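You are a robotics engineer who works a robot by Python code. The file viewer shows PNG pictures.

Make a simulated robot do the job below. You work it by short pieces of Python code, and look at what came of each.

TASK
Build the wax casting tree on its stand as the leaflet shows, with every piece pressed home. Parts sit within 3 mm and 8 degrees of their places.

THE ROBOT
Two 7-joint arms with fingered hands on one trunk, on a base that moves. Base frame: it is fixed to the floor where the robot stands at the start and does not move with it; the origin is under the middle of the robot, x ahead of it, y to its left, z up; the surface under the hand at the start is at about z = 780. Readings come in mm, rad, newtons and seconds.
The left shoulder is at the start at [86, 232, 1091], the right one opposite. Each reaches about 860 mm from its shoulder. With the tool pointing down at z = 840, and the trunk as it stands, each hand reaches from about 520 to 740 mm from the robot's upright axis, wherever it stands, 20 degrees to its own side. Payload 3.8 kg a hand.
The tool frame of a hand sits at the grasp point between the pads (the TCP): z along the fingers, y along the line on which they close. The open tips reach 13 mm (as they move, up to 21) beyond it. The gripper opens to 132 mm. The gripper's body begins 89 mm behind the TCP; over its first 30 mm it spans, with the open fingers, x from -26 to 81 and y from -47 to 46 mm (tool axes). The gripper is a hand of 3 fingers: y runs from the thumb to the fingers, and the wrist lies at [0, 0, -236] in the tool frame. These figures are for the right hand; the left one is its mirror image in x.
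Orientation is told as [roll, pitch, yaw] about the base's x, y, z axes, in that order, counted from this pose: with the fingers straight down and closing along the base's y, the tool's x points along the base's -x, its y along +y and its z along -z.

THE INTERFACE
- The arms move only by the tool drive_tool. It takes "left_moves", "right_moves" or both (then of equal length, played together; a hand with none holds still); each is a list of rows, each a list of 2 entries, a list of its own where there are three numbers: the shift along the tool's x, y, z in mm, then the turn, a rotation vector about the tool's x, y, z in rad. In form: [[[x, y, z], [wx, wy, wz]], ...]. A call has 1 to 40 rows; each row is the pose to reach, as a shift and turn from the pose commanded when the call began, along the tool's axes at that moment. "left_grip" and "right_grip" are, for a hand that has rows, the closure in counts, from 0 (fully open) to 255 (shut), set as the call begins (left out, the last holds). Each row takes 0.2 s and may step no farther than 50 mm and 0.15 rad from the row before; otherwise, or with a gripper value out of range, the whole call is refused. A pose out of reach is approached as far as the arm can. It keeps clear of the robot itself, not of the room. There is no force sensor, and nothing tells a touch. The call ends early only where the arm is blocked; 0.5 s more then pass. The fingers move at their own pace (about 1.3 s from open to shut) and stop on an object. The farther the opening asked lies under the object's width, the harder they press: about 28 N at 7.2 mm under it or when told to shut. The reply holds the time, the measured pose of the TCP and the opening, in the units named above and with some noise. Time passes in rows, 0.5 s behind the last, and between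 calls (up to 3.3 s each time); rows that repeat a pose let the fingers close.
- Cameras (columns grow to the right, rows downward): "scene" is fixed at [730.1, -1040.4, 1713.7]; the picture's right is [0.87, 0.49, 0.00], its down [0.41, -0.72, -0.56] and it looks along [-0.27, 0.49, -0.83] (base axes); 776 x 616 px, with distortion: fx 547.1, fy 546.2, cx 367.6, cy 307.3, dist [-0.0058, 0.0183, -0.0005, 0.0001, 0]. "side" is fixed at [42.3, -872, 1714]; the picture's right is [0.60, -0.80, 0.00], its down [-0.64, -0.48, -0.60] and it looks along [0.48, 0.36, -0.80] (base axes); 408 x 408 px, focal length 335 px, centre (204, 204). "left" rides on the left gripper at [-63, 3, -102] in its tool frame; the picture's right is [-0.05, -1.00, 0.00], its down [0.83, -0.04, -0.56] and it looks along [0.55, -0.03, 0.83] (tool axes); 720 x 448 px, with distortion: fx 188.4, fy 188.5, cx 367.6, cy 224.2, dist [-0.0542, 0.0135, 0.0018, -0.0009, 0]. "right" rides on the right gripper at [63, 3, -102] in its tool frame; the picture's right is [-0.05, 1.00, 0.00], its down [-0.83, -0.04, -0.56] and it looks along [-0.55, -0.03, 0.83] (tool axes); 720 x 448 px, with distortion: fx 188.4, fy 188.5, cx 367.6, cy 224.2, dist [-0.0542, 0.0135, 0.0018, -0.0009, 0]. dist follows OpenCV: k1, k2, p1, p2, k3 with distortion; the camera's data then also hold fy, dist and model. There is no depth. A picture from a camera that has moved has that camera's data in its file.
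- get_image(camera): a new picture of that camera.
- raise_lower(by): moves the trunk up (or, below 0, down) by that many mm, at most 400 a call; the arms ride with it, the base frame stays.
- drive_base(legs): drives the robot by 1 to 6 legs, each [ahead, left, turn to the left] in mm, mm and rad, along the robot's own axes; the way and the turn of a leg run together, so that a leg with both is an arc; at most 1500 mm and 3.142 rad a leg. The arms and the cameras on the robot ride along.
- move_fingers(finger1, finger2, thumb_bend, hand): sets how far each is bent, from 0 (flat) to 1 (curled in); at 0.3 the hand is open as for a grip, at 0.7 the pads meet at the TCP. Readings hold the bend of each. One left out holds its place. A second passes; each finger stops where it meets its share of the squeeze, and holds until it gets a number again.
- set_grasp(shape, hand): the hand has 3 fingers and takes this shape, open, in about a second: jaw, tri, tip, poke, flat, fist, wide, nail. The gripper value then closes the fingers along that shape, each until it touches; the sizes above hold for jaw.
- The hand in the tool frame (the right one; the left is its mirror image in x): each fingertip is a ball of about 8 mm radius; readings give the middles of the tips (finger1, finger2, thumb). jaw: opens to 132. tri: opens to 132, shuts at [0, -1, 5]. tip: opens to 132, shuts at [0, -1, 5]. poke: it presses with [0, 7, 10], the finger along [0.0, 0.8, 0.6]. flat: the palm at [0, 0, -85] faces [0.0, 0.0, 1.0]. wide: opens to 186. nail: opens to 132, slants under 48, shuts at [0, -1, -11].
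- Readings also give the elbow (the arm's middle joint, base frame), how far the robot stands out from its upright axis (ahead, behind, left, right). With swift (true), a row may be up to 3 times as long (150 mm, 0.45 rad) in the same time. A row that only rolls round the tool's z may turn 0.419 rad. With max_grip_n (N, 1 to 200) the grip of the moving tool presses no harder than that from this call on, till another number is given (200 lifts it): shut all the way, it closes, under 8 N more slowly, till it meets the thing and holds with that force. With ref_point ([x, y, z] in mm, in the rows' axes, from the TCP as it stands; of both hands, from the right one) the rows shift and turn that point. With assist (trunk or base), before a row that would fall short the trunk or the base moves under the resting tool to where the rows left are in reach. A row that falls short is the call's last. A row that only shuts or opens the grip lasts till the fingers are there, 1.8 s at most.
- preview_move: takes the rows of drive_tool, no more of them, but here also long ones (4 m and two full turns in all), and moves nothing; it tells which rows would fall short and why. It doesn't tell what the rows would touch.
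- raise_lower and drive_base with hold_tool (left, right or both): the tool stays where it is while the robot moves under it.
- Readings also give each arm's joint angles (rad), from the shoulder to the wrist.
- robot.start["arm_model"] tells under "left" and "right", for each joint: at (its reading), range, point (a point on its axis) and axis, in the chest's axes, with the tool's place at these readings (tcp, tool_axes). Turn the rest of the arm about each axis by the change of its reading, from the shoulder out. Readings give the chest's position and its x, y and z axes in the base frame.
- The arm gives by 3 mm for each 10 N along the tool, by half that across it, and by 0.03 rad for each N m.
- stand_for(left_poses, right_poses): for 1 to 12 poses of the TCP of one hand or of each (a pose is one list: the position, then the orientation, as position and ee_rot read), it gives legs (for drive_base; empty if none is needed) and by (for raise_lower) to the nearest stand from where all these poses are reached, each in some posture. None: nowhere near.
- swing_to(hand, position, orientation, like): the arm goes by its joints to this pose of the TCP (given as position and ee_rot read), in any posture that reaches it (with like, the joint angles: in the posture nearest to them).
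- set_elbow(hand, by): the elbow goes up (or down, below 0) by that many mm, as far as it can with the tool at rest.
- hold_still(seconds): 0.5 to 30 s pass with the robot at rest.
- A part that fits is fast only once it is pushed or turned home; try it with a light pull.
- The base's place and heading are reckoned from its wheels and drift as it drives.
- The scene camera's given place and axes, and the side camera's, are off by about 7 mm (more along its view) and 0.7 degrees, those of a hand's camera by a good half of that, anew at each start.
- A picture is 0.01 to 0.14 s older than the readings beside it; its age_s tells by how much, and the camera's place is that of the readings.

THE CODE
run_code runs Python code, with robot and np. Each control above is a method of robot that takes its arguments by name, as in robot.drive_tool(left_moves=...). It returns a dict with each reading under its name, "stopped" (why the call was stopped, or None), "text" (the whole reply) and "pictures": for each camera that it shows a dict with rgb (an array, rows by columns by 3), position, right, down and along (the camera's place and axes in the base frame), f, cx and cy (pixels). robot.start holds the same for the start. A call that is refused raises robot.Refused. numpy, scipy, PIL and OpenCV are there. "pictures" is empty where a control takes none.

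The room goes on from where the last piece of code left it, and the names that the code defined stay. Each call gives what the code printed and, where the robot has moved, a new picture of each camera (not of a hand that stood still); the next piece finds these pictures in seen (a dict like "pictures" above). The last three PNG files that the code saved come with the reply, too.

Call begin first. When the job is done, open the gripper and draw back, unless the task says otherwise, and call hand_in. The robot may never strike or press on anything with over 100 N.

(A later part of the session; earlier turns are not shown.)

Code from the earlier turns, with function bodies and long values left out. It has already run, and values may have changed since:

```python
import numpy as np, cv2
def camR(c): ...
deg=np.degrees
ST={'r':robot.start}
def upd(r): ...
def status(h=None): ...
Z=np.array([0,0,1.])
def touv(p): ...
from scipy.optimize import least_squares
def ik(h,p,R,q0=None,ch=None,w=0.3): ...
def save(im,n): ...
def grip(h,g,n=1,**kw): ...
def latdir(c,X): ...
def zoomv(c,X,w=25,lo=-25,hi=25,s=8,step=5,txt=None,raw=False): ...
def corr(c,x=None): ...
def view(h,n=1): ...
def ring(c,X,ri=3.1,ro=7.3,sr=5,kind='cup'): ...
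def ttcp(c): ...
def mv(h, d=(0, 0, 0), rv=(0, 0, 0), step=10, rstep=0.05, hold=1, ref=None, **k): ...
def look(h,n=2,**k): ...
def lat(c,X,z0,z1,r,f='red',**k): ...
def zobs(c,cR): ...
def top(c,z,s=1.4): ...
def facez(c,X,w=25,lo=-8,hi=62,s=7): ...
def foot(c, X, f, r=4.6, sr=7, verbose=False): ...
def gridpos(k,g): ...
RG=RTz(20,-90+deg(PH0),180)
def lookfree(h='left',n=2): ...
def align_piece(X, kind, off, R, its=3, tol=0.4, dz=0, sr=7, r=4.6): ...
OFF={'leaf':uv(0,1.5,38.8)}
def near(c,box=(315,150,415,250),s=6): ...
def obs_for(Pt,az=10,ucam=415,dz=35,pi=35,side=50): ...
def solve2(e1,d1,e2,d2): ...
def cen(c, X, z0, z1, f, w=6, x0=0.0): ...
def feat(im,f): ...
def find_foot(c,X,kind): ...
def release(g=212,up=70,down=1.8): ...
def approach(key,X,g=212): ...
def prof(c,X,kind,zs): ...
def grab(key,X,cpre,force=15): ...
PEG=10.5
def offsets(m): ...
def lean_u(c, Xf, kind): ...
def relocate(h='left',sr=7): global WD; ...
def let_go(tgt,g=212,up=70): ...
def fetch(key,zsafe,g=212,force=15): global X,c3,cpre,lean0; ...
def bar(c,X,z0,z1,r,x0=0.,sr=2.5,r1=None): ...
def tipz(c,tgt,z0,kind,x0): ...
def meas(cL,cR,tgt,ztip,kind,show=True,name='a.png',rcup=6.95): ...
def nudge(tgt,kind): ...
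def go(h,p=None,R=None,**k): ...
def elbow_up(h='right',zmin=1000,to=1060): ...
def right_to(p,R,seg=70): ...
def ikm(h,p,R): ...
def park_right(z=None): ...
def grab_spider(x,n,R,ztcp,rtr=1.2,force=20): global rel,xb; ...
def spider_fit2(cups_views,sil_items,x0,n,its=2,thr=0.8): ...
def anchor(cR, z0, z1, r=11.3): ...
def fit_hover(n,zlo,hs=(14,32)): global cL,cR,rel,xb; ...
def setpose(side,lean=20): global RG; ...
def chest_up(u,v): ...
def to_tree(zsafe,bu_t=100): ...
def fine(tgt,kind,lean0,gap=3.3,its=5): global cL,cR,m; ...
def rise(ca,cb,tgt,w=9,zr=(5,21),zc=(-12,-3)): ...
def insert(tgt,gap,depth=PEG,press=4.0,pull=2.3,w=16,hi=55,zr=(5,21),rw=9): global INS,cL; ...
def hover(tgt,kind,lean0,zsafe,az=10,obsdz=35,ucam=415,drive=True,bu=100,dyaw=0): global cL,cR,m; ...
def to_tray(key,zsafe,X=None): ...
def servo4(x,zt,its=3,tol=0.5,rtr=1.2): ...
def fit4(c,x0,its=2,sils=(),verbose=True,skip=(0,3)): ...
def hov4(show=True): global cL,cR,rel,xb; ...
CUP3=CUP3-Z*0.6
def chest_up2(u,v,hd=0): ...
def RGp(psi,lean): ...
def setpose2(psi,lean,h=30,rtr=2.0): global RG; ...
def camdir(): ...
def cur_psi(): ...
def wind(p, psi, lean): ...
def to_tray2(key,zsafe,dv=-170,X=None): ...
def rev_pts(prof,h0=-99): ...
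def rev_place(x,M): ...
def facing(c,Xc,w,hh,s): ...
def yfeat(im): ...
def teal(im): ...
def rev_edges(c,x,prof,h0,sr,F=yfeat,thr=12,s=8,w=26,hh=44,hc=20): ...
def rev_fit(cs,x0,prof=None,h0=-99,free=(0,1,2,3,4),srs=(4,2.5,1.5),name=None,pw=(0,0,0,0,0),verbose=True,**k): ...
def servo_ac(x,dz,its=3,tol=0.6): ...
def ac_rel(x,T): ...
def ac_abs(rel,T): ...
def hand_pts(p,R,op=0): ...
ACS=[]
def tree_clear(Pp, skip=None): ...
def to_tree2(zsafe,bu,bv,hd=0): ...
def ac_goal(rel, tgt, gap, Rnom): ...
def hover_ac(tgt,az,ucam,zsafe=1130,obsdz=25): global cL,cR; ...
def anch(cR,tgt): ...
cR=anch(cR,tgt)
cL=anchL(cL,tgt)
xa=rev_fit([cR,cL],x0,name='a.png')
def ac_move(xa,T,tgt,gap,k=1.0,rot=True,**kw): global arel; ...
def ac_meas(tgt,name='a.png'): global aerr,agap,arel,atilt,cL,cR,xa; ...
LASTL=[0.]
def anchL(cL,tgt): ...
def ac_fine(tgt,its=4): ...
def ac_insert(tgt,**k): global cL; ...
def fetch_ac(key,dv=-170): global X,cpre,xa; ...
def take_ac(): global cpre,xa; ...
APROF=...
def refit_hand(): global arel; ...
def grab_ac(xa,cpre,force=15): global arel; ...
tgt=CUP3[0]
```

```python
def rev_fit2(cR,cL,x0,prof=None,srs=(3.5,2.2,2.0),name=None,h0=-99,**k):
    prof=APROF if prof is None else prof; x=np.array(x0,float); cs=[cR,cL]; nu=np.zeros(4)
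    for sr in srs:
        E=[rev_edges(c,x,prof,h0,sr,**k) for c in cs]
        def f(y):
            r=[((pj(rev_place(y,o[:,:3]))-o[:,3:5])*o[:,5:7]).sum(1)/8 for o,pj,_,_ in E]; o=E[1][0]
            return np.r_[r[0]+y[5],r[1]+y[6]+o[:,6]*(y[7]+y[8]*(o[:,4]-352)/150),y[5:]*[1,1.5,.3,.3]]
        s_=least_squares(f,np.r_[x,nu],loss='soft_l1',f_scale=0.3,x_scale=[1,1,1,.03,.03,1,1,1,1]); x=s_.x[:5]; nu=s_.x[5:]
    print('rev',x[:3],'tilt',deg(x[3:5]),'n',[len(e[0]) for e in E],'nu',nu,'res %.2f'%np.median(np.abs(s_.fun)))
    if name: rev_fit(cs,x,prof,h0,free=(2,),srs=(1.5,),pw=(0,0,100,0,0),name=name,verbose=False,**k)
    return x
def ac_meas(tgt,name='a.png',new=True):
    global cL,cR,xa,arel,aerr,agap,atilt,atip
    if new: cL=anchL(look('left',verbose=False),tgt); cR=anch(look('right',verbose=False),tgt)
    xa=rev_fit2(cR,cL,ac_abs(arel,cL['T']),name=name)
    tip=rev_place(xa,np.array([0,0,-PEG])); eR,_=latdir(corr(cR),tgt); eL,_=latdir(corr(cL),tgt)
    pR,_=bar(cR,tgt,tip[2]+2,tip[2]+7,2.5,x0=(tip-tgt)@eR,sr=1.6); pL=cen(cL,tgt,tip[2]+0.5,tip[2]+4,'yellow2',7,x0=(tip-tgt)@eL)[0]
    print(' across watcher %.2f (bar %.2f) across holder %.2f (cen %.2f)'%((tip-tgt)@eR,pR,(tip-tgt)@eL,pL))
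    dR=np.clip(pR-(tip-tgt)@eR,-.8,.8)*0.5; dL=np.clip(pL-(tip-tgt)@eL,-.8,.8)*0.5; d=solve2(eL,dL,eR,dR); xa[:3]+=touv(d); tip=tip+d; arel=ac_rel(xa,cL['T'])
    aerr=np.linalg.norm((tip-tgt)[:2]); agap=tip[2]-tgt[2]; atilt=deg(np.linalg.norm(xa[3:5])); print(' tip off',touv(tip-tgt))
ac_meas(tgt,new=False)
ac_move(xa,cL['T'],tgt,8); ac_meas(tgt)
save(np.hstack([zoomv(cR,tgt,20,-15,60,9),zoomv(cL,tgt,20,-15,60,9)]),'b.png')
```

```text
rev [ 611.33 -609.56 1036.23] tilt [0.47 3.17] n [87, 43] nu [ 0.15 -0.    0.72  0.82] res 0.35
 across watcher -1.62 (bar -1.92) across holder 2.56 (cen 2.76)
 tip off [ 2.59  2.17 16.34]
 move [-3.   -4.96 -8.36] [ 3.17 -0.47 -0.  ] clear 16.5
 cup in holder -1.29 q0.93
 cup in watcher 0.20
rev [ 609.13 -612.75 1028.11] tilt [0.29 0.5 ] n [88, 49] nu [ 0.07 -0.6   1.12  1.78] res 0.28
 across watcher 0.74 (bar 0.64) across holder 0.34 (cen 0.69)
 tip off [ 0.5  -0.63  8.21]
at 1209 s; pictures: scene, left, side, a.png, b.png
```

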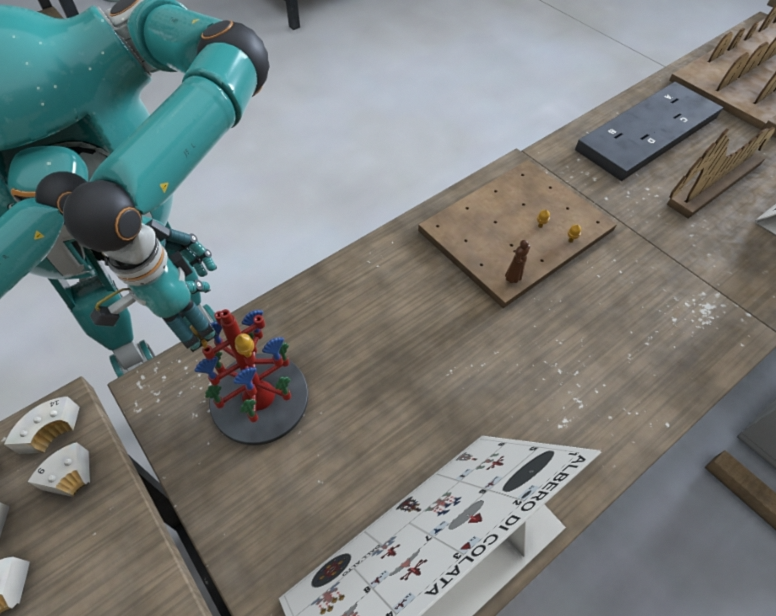

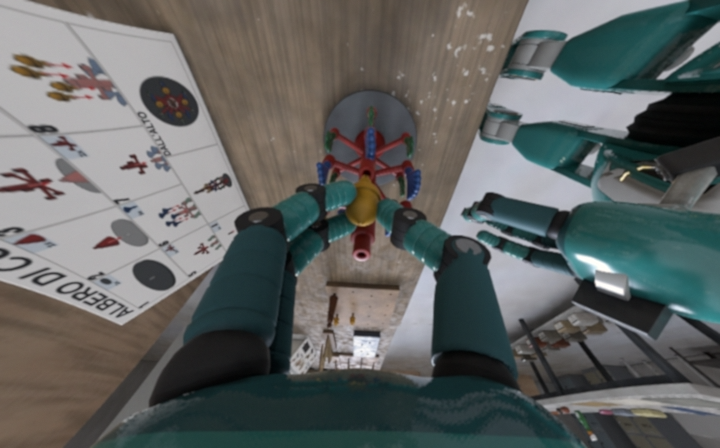

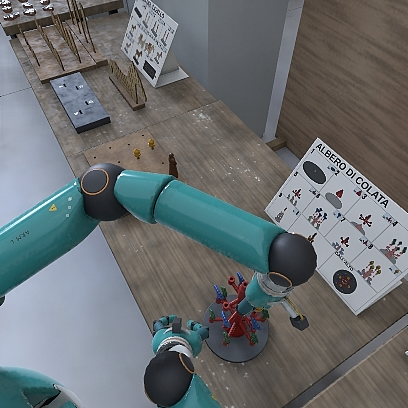

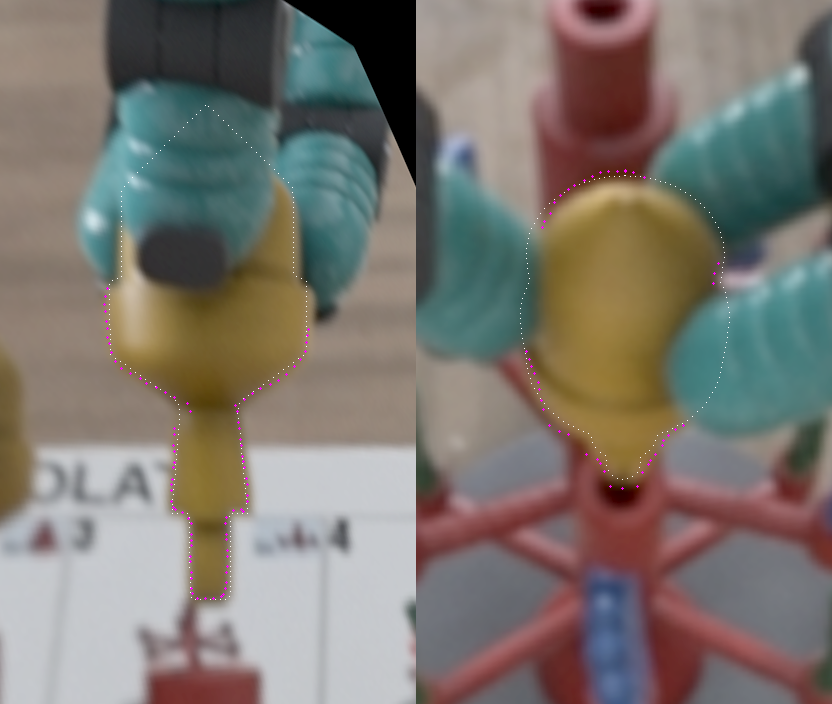

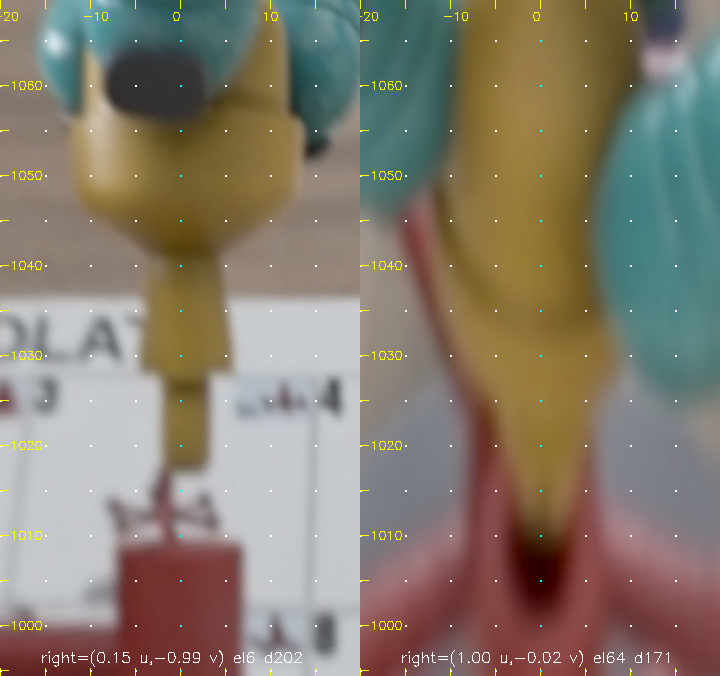

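```python
def anchL(cL,tgt):
    Y,q=ring(cL,tgt-Z*0.8,sr=3); e,d=latdir(corr(cL),tgt)
    if q>0.92: LASTL[0]=(Y-tgt)@e
    print(' cup in holder %.2f q%.2f'%(LASTL[0],q))
    c=dict(cL); c['dx']=cL['dx'].copy(); c['dx'][:3]+=camR(corr(cL)).T@(-e*LASTL[0]*0.9); c['T']=ttcp(c); return c
ac_fine(tgt)
if aerr<0.7:
    ok=ac_insert(tgt); print(ok)
    if ok: let_go(tgt,g=194,up=60); ACS.append(tgt)
```

```text
move [-0.5   0.63 -4.71] [0. 0. 0.] clear 16.2
 cup in holder -1.29 q0.81
 cup in watcher 0.10
rev [ 609.05 -612.35 1024.34] tilt [-0.12  0.43] n [89, 50] nu [ 0.05 -0.57  1.08  1.77] res 0.23
 across watcher 0.33 (bar 0.23) across holder 0.34 (cen 0.54)
 tip off [ 0.43 -0.22  4.44]
pressed: in 10.8 load 3.6
pulled: hand rose 2.1 load -0.2 piece rose 1.20 (cup -0.25)
pressed again: in 10.7 load 3.7
cmd:lag(du,dv) 5.6:-0.5(0.0,-0.1) 7.2:-0.1(0.2,0.1) 10.4:0.5(0.2,0.1) 13.7:-0.0(0.1,0.2) 16.9:2.0(0.2,-0.0) 19.1:3.9(0.5,-0.2) 15.0:0.1(0.3,-0.0) 13.2:0.1(-0.6,0.8) 19.1:4.0(-0.4,-0.1) NOT OK
False
at 1223 s; pictures: scene, left, side, a.png, c.png
```

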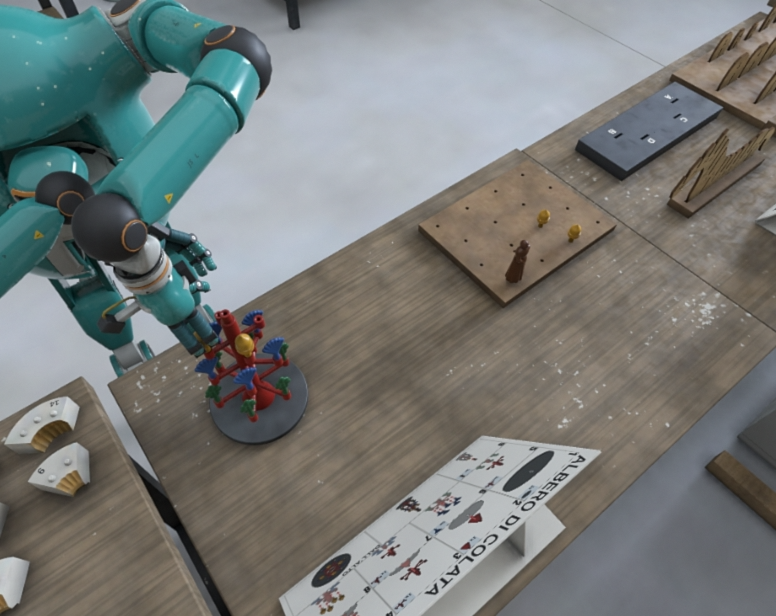

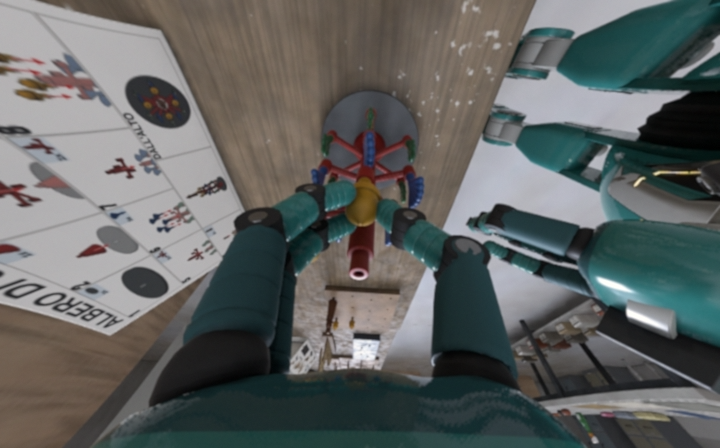

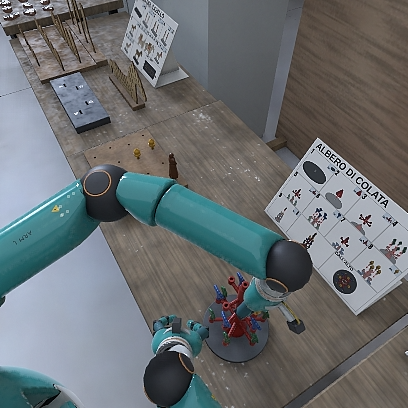

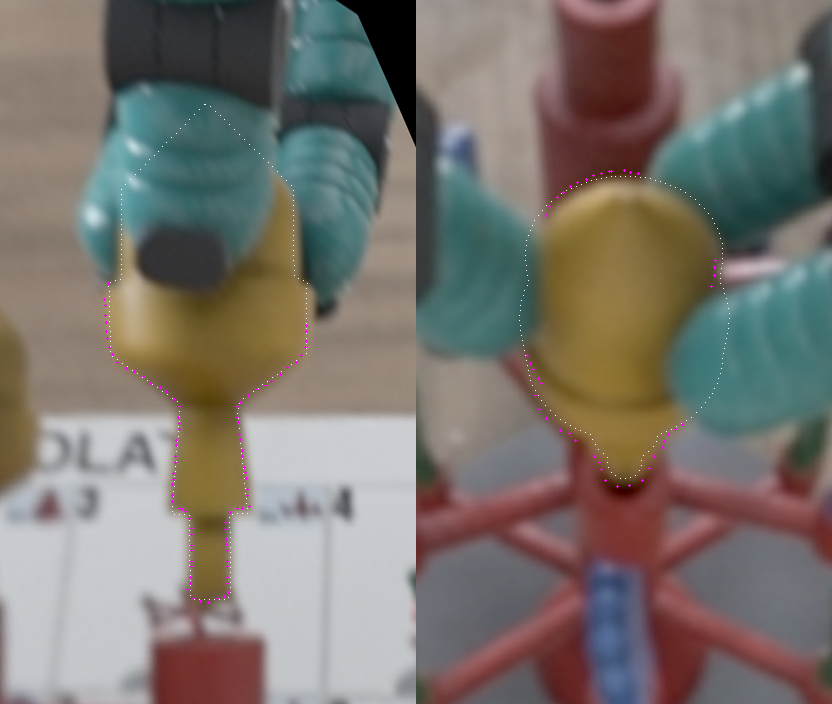

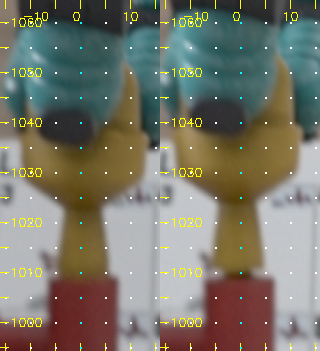

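```python
def repress(tgt,press=5.3,pull=1.4,w=16,hi=55,zr=(5,21),rw=9):
    # the hand starts unloaded, about 0.3 mm over the seat
    c0=look('left',n=1,verbose=False); log=[]; S=[]; cum=0
    def stp(d,wait=0):
        nonlocal cum
        mv('left',-Z*d,step=2,hold=1); cum+=d
        if wait: upd(robot.hold_still(seconds=wait))
        c=look('left',n=2,verbose=False); c['obs']=view('right',2); S.append(c); dp=touv(c['T'][0]-c0['T'][0]); log.append('%.1f: hand %.1f lag %.1f (%.1f,%.1f)'%(cum,-dp[2],cum+dp[2],dp[0],dp[1])); return cum+dp[2]
    lag=stp(press+0.3,2); stp(-lag); stp(-pull,0.5)
    for k in (1,2): print(' rise',rise(zobs(S[0],cR),zobs(S[k],cR),tgt,rw,zr,(-21,-12)))
    lag=stp(press+0.3-cum,2); mv('left',Z*(lag+0.2),step=2); print(*log,sep='\n')
    save(np.hstack([zoomv(zobs(c,cR),tgt,12,-10,30,12,txt=' ') for c in S]),'c.png')
repress(tgt)
```

```text
rise [np.float64(-0.6540560573339462), np.float64(-0.8703317949548364)]
 rise [np.float64(-0.1614169478416443), np.float64(-0.2978237643837929)]
5.6: hand 0.6 lag 5.0 (-0.1,-0.5)
0.6: hand 0.0 lag 0.6 (-0.3,0.0)
-0.8: hand -0.1 lag -0.7 (-0.3,0.1)
5.6: hand 0.5 lag 5.1 (0.1,-0.3)
at 1232 s; pictures: scene, side, c.png
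```

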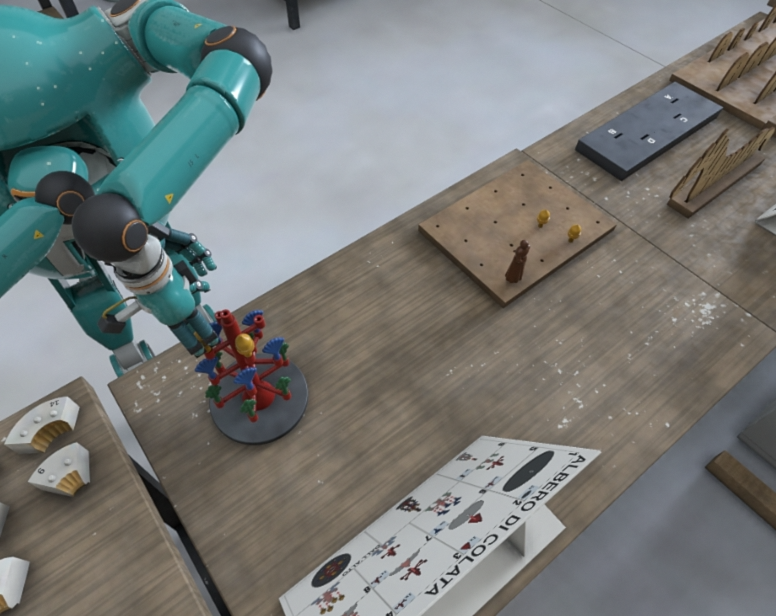

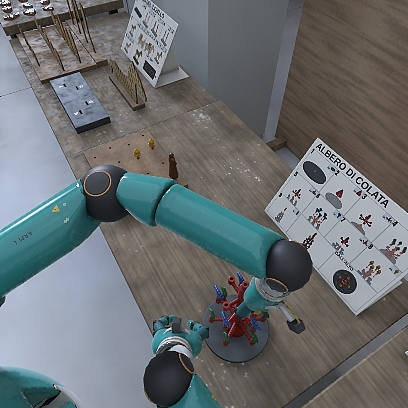

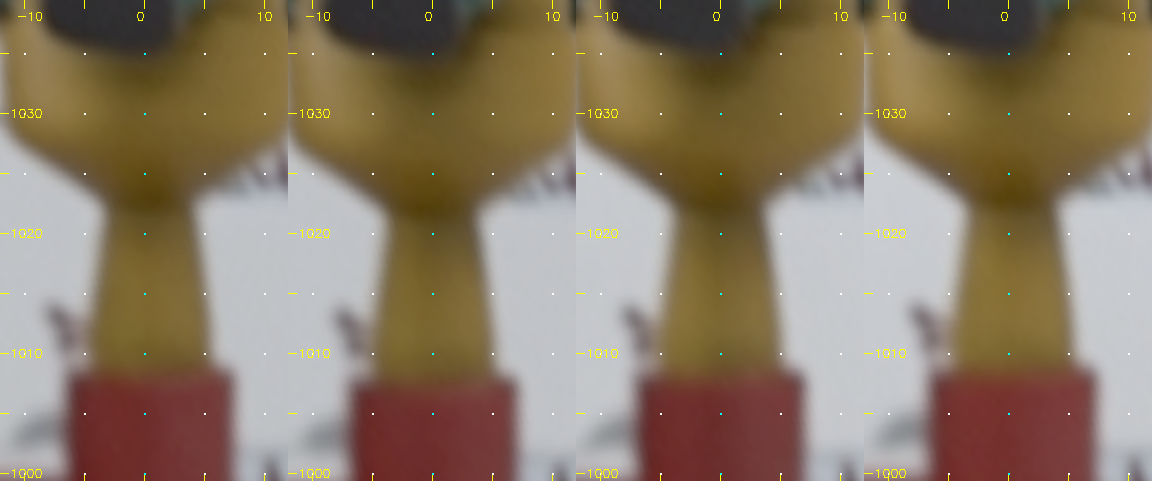

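```python
repress(tgt,press=5.0,pull=2.1)
```

```text
rise [np.float64(-0.14751212857663631), np.float64(-0.3061828091740608)]
 rise [np.float64(-0.06842995807528496), np.float64(-0.19702240824699402)]
5.3: hand 0.5 lag 4.8 (-0.3,-0.6)
0.5: hand 0.1 lag 0.4 (-0.5,-0.2)
-1.6: hand -0.0 lag -1.6 (-0.1,0.2)
5.3: hand 0.6 lag 4.7 (0.3,-0.7)
at 1242 s; pictures: scene, side, c.png
```

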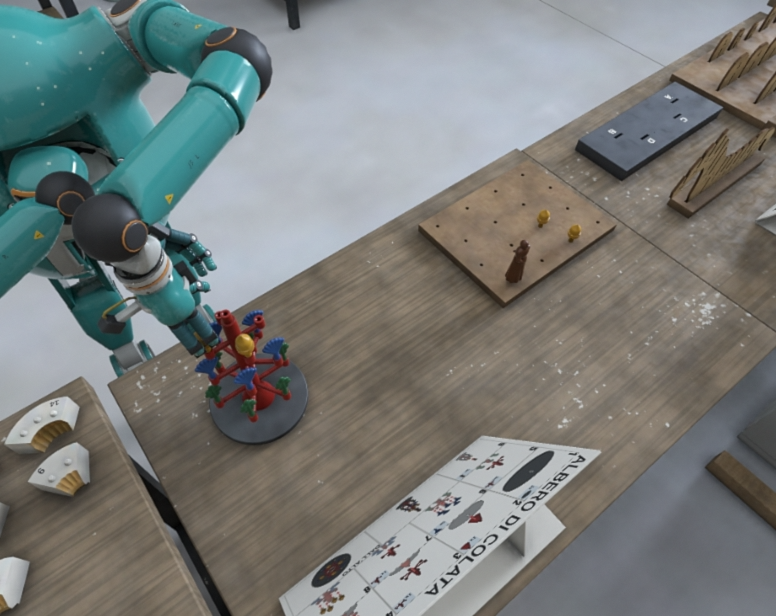

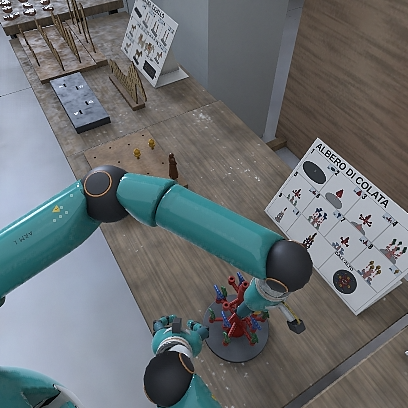

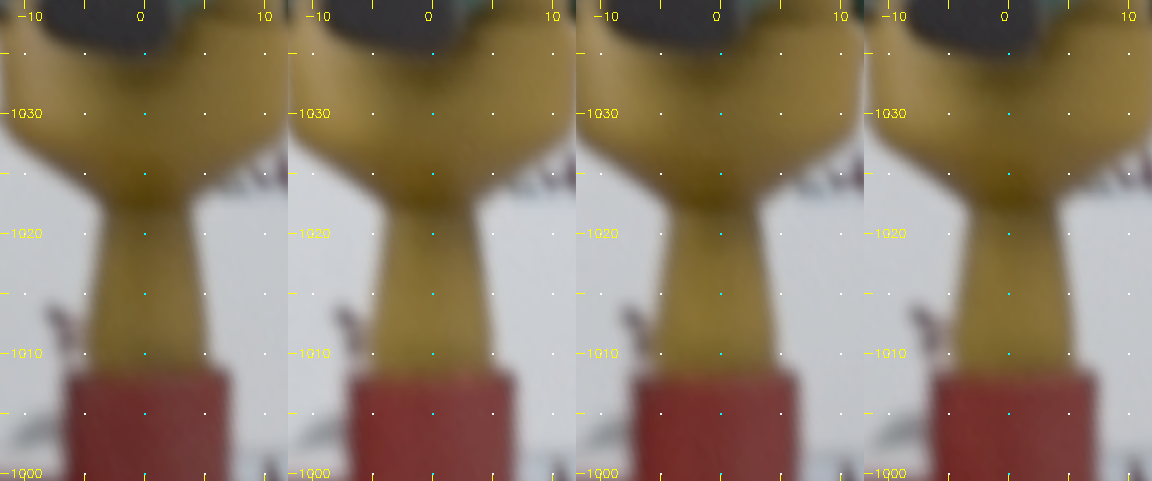

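```python
let_go(tgt,g=194,up=60); ACS.append(tgt)
setpose2(50,12,h=36)
for R_ in (RG,RGp(50,5)): print(tree_clear(hand_pts(CUP3[3]+OFF['acorn'],R_,2)),tree_clear(hand_pts(CUP3[3]+OFF['acorn'],R_,10)))
for az,uc in ((35,400),(45,410),(40,420),(50,420)):
    p,Ro=obs_for(CUP3[3],az,uc,25)
    for b in ((80,-600),(80,-660)):
        q,e,mg=ik('right',p,Ro,ch=chest_up2(*b)); print(az,uc,b,touv(p),min(tree_clear(hand_pts(p,Ro,3)).values()),np.round(q,2),round(e,1))
c=fetch_ac('C3',dv=-130); status('left')
```

```text
Traceback (most recent call last):
  File "code132", line 1, in <module>
    let_go(tgt,g=194,up=60); ACS.append(tgt)
    ~~~~~~^^^^^^^^^^^^^^^^^
  File "code62", line 39, in let_go
    save(np.hstack([np.array(Image.open('c.png')),im]),'c.png')
         ~~~~~~~~~^^^^^^^^^^^^^^^^^^^^^^^^^^^^^^^^^^^^
ValueError: all the input array dimensions except for the concatenation axis must match exactly, but along dimension 0, the array at index 0 has size 481 and the array at index 1 has size 351
at 1244 s; pictures: scene, left, side
```

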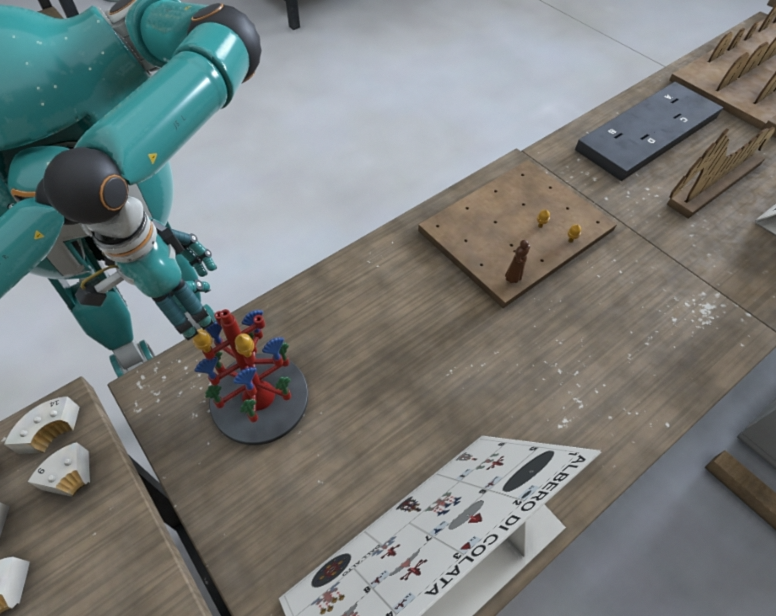

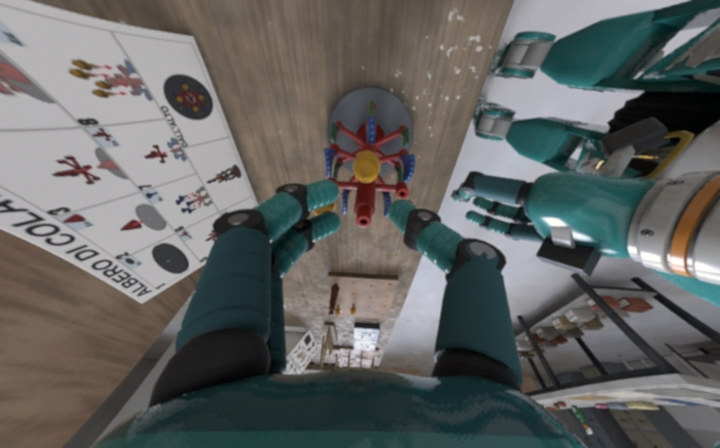

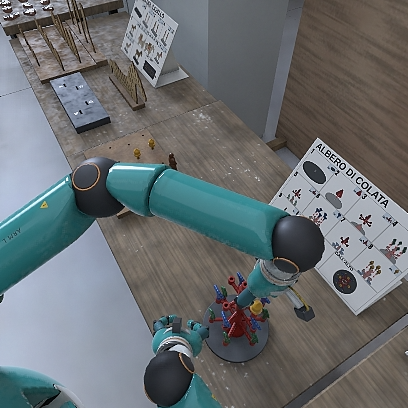

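```python
def let_go(tgt,g=212,up=70,hi=60):
    grip('left',g); mv('left',Z*up,step=12); c=look('left',verbose=False)
    save(np.hstack([zoomv(look('right',verbose=False),tgt,22,-15,hi,7,txt=' '),zoomv(c,tgt,16,-15,hi,7,txt=' ')]),'b.png')
save(zoomv(look('right',verbose=False),tgt,22,-15,60,7,txt=' '),'b.png'); ACS.append(tgt)
setpose2(50,12,h=36)
for R_ in (RG,RGp(50,5)): print(tree_clear(hand_pts(CUP3[3]+OFF['acorn'],R_,2)),tree_clear(hand_pts(CUP3[3]+OFF['acorn'],R_,10)))
for az,uc in ((35,400),(45,410),(40,420),(50,420)):
    p,Ro=obs_for(CUP3[3],az,uc,25)
    for b in ((80,-600),(80,-660)):
        q,e,mg=ik('right',p,Ro,ch=chest_up2(*b)); print(az,uc,b,touv(p),min(tree_clear(hand_pts(p,Ro,3)).values()),np.round(q,2),round(e,1))
c=fetch_ac('C3',dv=-130); status('left')
```

```text
{'trunk': 14.2, 'cup3': 25.6, 'fan': 48.6, 'leaf': 119.3, 'acorn': 29.3} {'trunk': 12.9, 'cup3': 28.5, 'fan': 49.4, 'leaf': 118.9, 'acorn': 31.4}
{'trunk': 14.4, 'cup3': 27.0, 'fan': 50.0, 'leaf': 120.7, 'acorn': 29.7} {'trunk': 13.5, 'cup3': 29.8, 'fan': 50.9, 'leaf': 120.3, 'acorn': 31.8}
35 400 (80, -600) [ 412.59 -574.28  986.98] 91.6 [ 1.41  0.93 -1.14  2.26  1.43 -1.02 -1.41] 0.0
35 400 (80, -660) [ 412.59 -574.28  986.98] 91.6 [ 1.52  0.75 -1.22  2.16  1.37 -1.   -1.29] 0.0
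45 410 (80, -600) [ 403.39 -612.76  986.98] 101.4 [ 1.29  1.02 -1.02  2.26  1.62 -1.07 -1.77] 0.0
45 410 (80, -660) [ 403.39 -612.76  986.98] 101.4 [ 1.43  0.85 -1.14  2.18  1.54 -1.03 -1.63] 0.0
40 420 (80, -600) [ 423.   -579.52  986.98] 80.0 [ 1.39  0.93 -1.11  2.19  1.54 -1.03 -1.61] 0.0
40 420 (80, -660) [ 423.   -579.52  986.98] 80.0 [ 1.5   0.76 -1.19  2.09  1.47 -1.   -1.5 ] 0.0
50 420 (80, -600) [ 403.83 -631.27  986.98] 104.6 [ 1.23  1.04 -0.95  2.23  1.71 -1.13 -1.95] 0.0
50 420 (80, -660) [ 403.83 -631.27  986.98] 104.6 [ 1.38  0.89 -1.09  2.16  1.63 -1.07 -1.81] 0.0
base [67.43  1.39  0.56]
rev [616.83 141.66 802.4 ] tilt [0. 0.] n [85] res 0.34
expected [617.88 143.53 802.4 ]
left [618.9 -18.1 887. ] rot deg [ -0.06  12.03 123.3 ] open 32.4 q [ 1.41  0.84 -1.31  1.47  1.45 -1.22 -1.33] elb [ 461.6  288.2 1166.5]
t 1266.8 base [51.7, 12.8, -0.301] chest [36.7, 18.7, 1183.7] trunk [-482.0, 0.0] out [594.0, 280.0, 454.0, 527.0]
at 1267 s; pictures: scene, right, left, side, b.png, a.png
```

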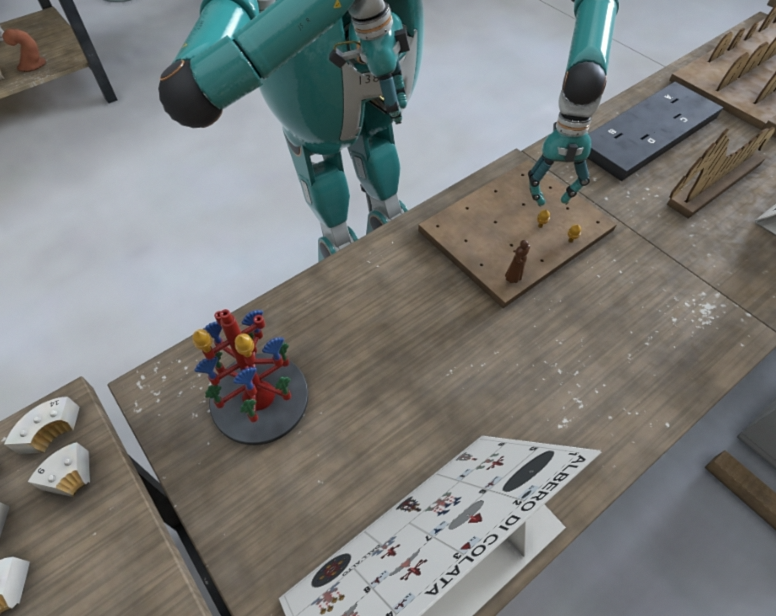

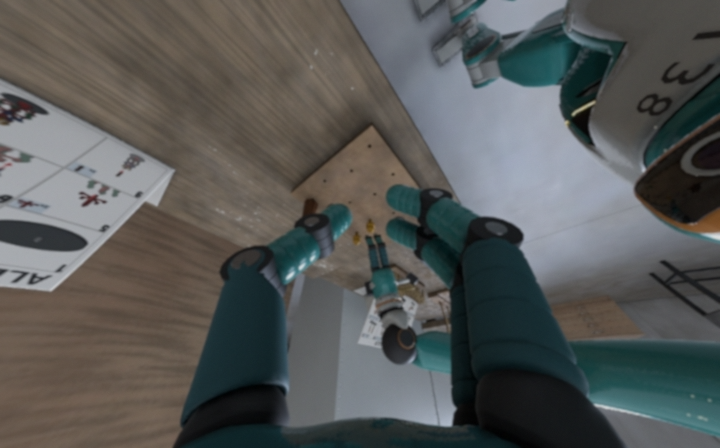

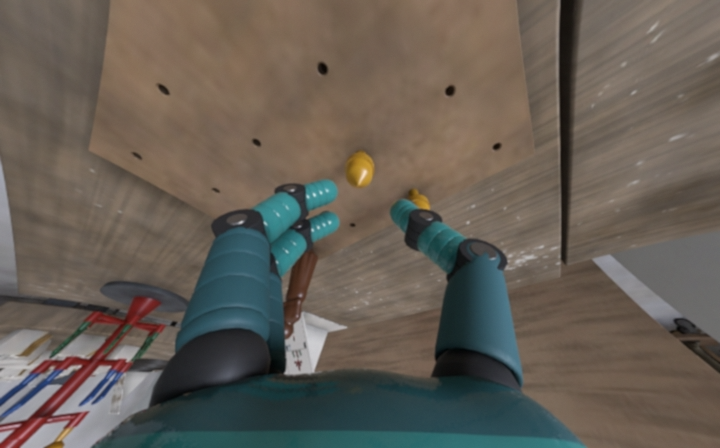

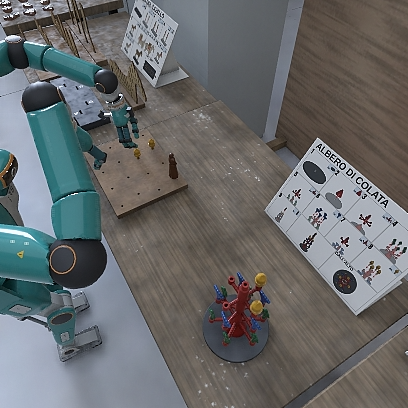

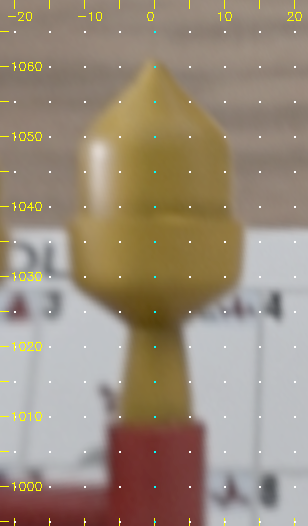

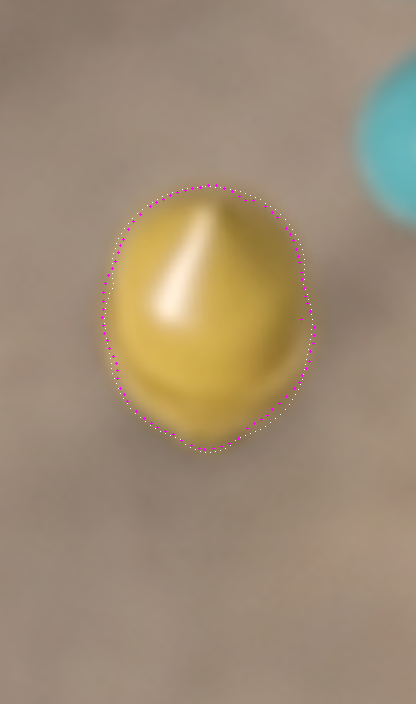

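```python
take_ac()
assert 9<ST['r']['left_opening']<16
tgt=CUP3[3]; LASTL[0]=0
to_tree2(1140,80,-600); refit_hand()
hover_ac(tgt,38,410)
ac_meas(tgt)
save(np.hstack([zoomv(cR,tgt,20,-15,70,8),zoomv(cL,tgt,20,-15,70,8)]),'c.png')
```

```text
acorn [616.87 141.75] err tool [-0.07  2.13  3.2 ] deg [-0.1   0.05  0.06]
 acorn [617.54 142.16] err tool [0.27 1.06 0.75] deg [-0.05  0.07  0.01]
 acorn [618.08 141.64] err tool [-0.83 -0.04 -0.58] deg [-0.03  0.1  -0.04]
closed 12.4 [[-12.1, 14.9, 4.5], [12.2, 12.7, 5.0], [0.1, -15.0, 3.9]]
lifted [-0.34 -0.55 31.22] 12.3 [[-12.0, 14.2, 5.1], [12.2, 12.7, 5.0], [0.1, -15.0, 3.9]]
rev [620.57 140.87 833.43] tilt [-4.68  2.16] n [52] res 0.34
(array([-5.84,  0.16, 40.06]), array([ 0.12,  0.02, -0.99]))
  short by [-0.76 -1.75 -2.5 ] 0.0 
base [  85.05 -600.56    0.27]
rev [ 559.65 -473.16 1098.15] tilt [-5.37  0.88] n [39] res 0.20
(array([-6.45, -0.3 , 39.94]), array([ 0.13,  0.04, -0.99]))
relocate: coarse [ 0.46 -1.31] shift [-0.55 -2.15 -0.54] mrad [  1.37  -2.53 -10.98] sd 0.30
relocate: coarse [1.13 0.69] shift [ 0.   -0.02 -0.54] mrad [ 1.41 -2.53 -1.08] sd 0.30
  short by [-0.15 -0.76  3.14] 0.2427109249081544 
reg left 237 65 med 0.30 dx [1.21 0.25 1.09 0.14 2.15 0.01] sd 0.19
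reg right 46 1 med 0.42 dx [-1.81 -0.72 -0.65  1.19  0.65 -1.75] sd 0.65
 cup in holder -0.50 q0.93
 cup in watcher -0.70
rev [ 568.6  -571.2  1037.92] tilt [ 0.38 -0.48] n [90, 28] nu [-0.28  0.13  1.71 -0.19] res 0.27
 across watcher 4.54 (bar 4.24) across holder -2.11 (cen -1.36)
 tip off [ 4.66 -1.98 18.02]
at 1290 s; pictures: scene, right, left, side, b.png, a.png, c.png
```

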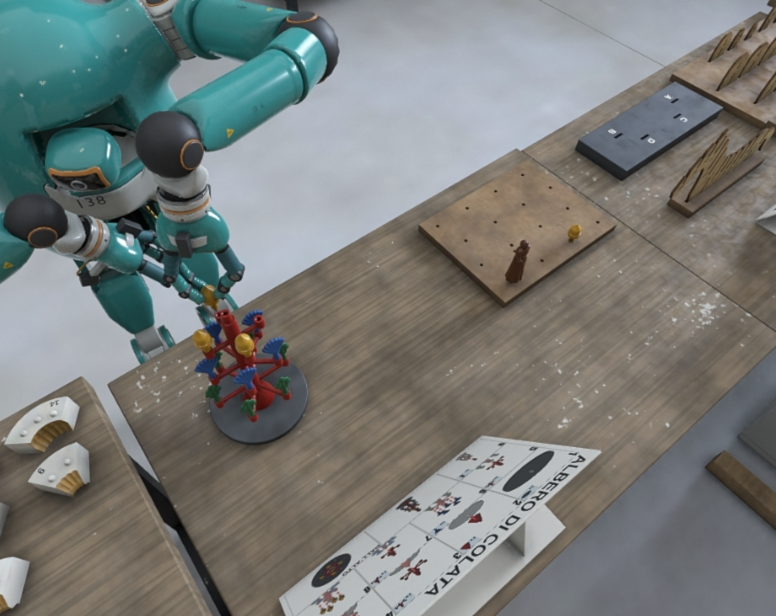

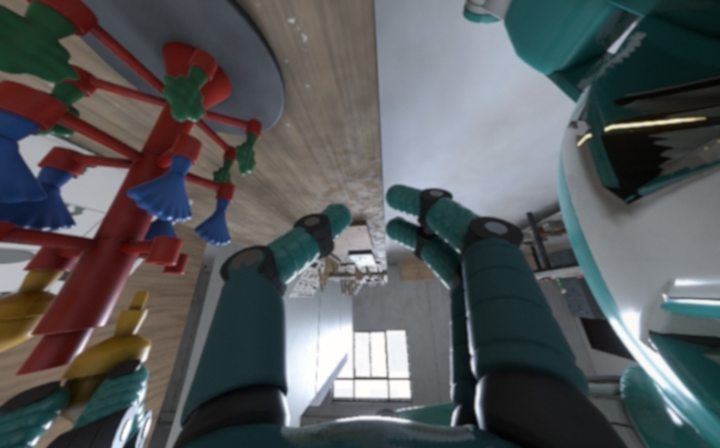

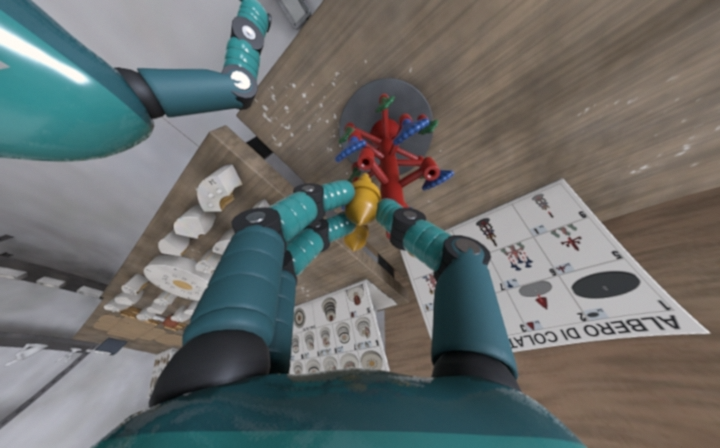

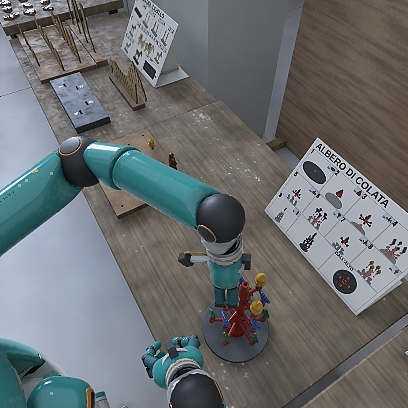

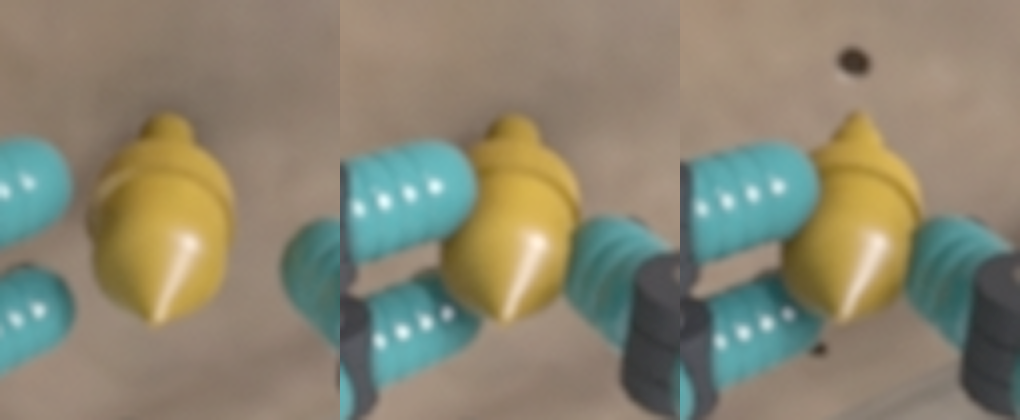

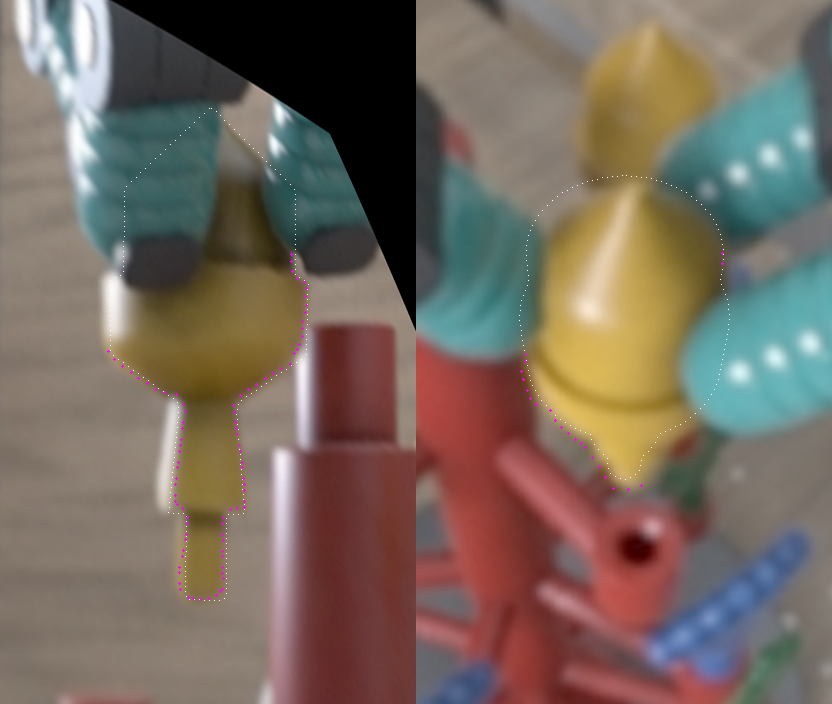

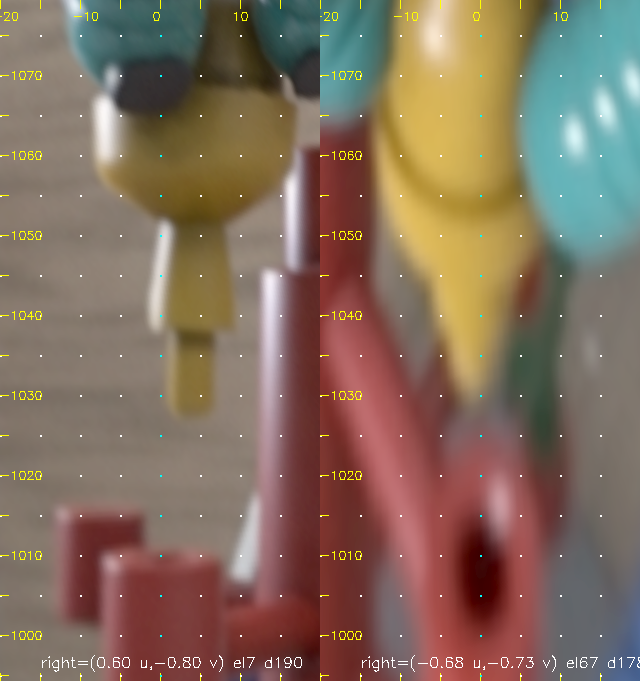

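```python
ac_move(xa,cL['T'],tgt,8); ac_meas(tgt)
ac_fine(tgt)
save(np.hstack([zoomv(cR,tgt,20,-15,60,9),zoomv(cL,tgt,20,-15,60,9)]),'b.png')
```

```text
move [ -5.     2.41 -10.03] [-0.48 -0.38  0.  ] clear 14.5
 cup in holder -0.50 q0.90
 cup in watcher -0.70
rev [ 565.66 -568.9  1027.79] tilt [ 0.56 -0.28] n [93, 29] nu [-0.32  0.49  1.25 -0.18] res 0.23
 across watcher 0.94 (bar 0.74) across holder -1.72 (cen -1.37)
 tip off [1.88 0.37 7.89]
 move [-1.88 -0.37 -4.39] [0. 0. 0.] clear 14.5
 cup in holder -0.50 q0.57
 cup in watcher -0.70
rev [ 562.88 -568.95 1024.32] tilt [ 0.87 -0.2 ] n [95, 31] nu [-0.31 -0.01  2.2  -0.08] res 0.29
 across watcher -0.72 (bar -0.82) across holder 0.23 (cen -0.12)
 tip off [-0.64  0.49  4.42]
 move [ 0.64 -0.49 -0.92] [0. 0. 0.] clear 14.4
 cup in holder -0.50 q0.67
 cup in watcher -0.80
rev [ 563.39 -570.05 1023.07] tilt [-0.3  -0.49] n [92, 38] nu [-0.21 -0.41  2.24  0.37] res 0.32
 across watcher 0.55 (bar 0.45) across holder 0.54 (cen 0.59)
 tip off [-0.07 -0.68  3.17]
 move [0.07 0.68 0.33] [0. 0. 0.] clear 14.5
 cup in holder -0.50 q0.00
 cup in watcher -0.70
rev [ 562.93 -568.8  1023.24] tilt [ 0.29 -0.24] n [89, 36] nu [-0.17 -0.05  2.13 -0.25] res 0.31
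 across watcher -0.75 (bar -0.85) across holder 0.01 (cen -0.24)
 tip off [-0.51  0.61  3.34]
 move [ 0.51 -0.61  0.16] [0. 0. 0.] clear 14.4
 cup in holder -0.50 q0.60
 cup in watcher -0.90
rev [ 564.14 -569.38 1023.09] tilt [ 0.06 -0.38] n [90, 32] nu [-0.23 -0.13  2.21  0.02] res 0.27
 across watcher 0.45 (bar 0.35) across holder -0.41 (cen -0.31)
 tip off [ 0.59 -0.05  3.19]
at 1294 s; pictures: scene, left, side, a.png, b.png
```

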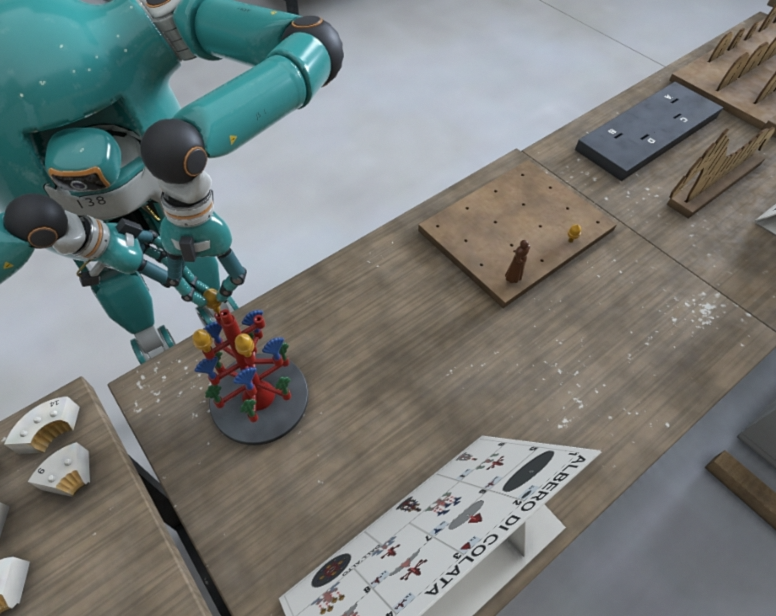

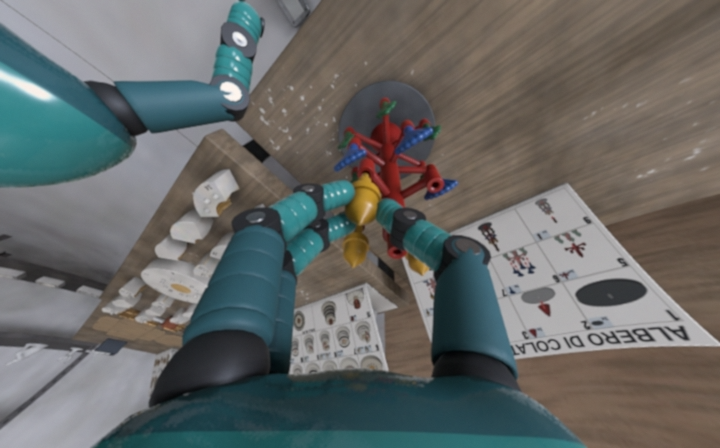

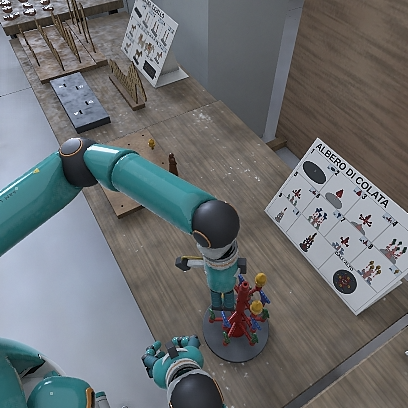

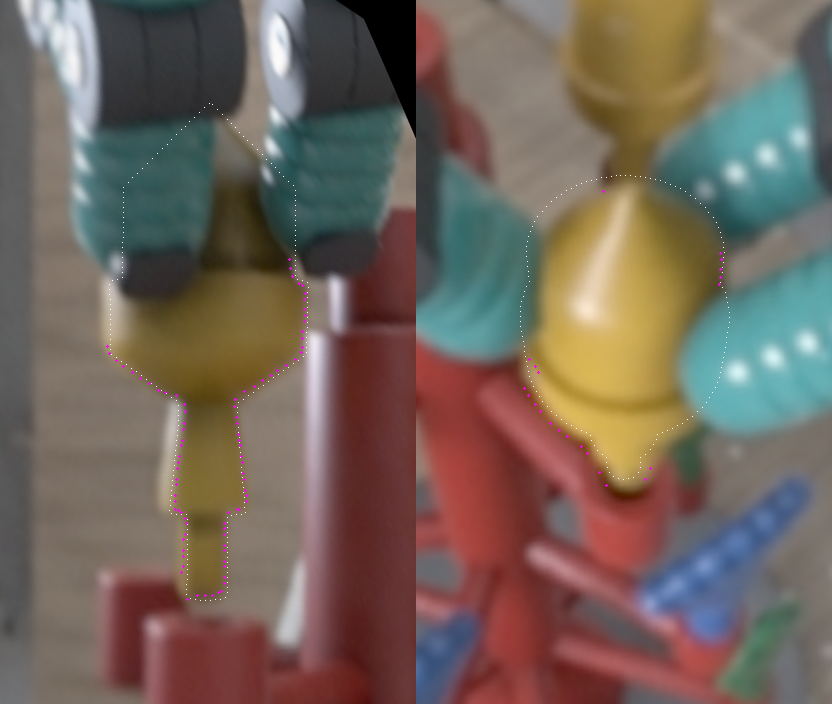

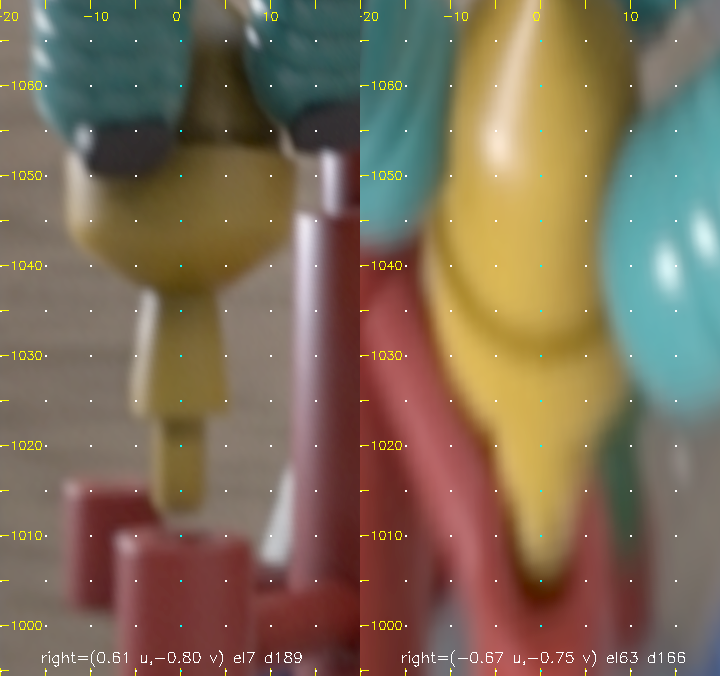

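```python
ok=ac_insert(tgt,press=5.0,pull=2.1); print(ok)
if ok: let_go(tgt,g=194,up=60); ACS.append(tgt)
```

```text
pressed: in 10.9 load 5.2
pulled: hand rose 1.0 load -1.1 piece rose -0.53 (cup -0.36)
pressed again: in 10.9 load 5.1
cmd:lag(du,dv) 4.4:0.1(-0.3,-0.2) 6.5:0.2(0.0,-0.1) 9.4:0.8(0.0,-0.1) 12.7:0.2(0.2,-0.1) 15.8:2.2(0.1,-0.4) 18.0:4.1(-0.2,-0.5) 19.7:5.7(-0.4,-0.8) 14.0:0.5(-0.0,0.1) 12.4:-0.6(0.3,0.1) 19.7:5.6(-0.4,-0.8) OK
True
at 1310 s; pictures: scene, left, side, c.png, b.png
```

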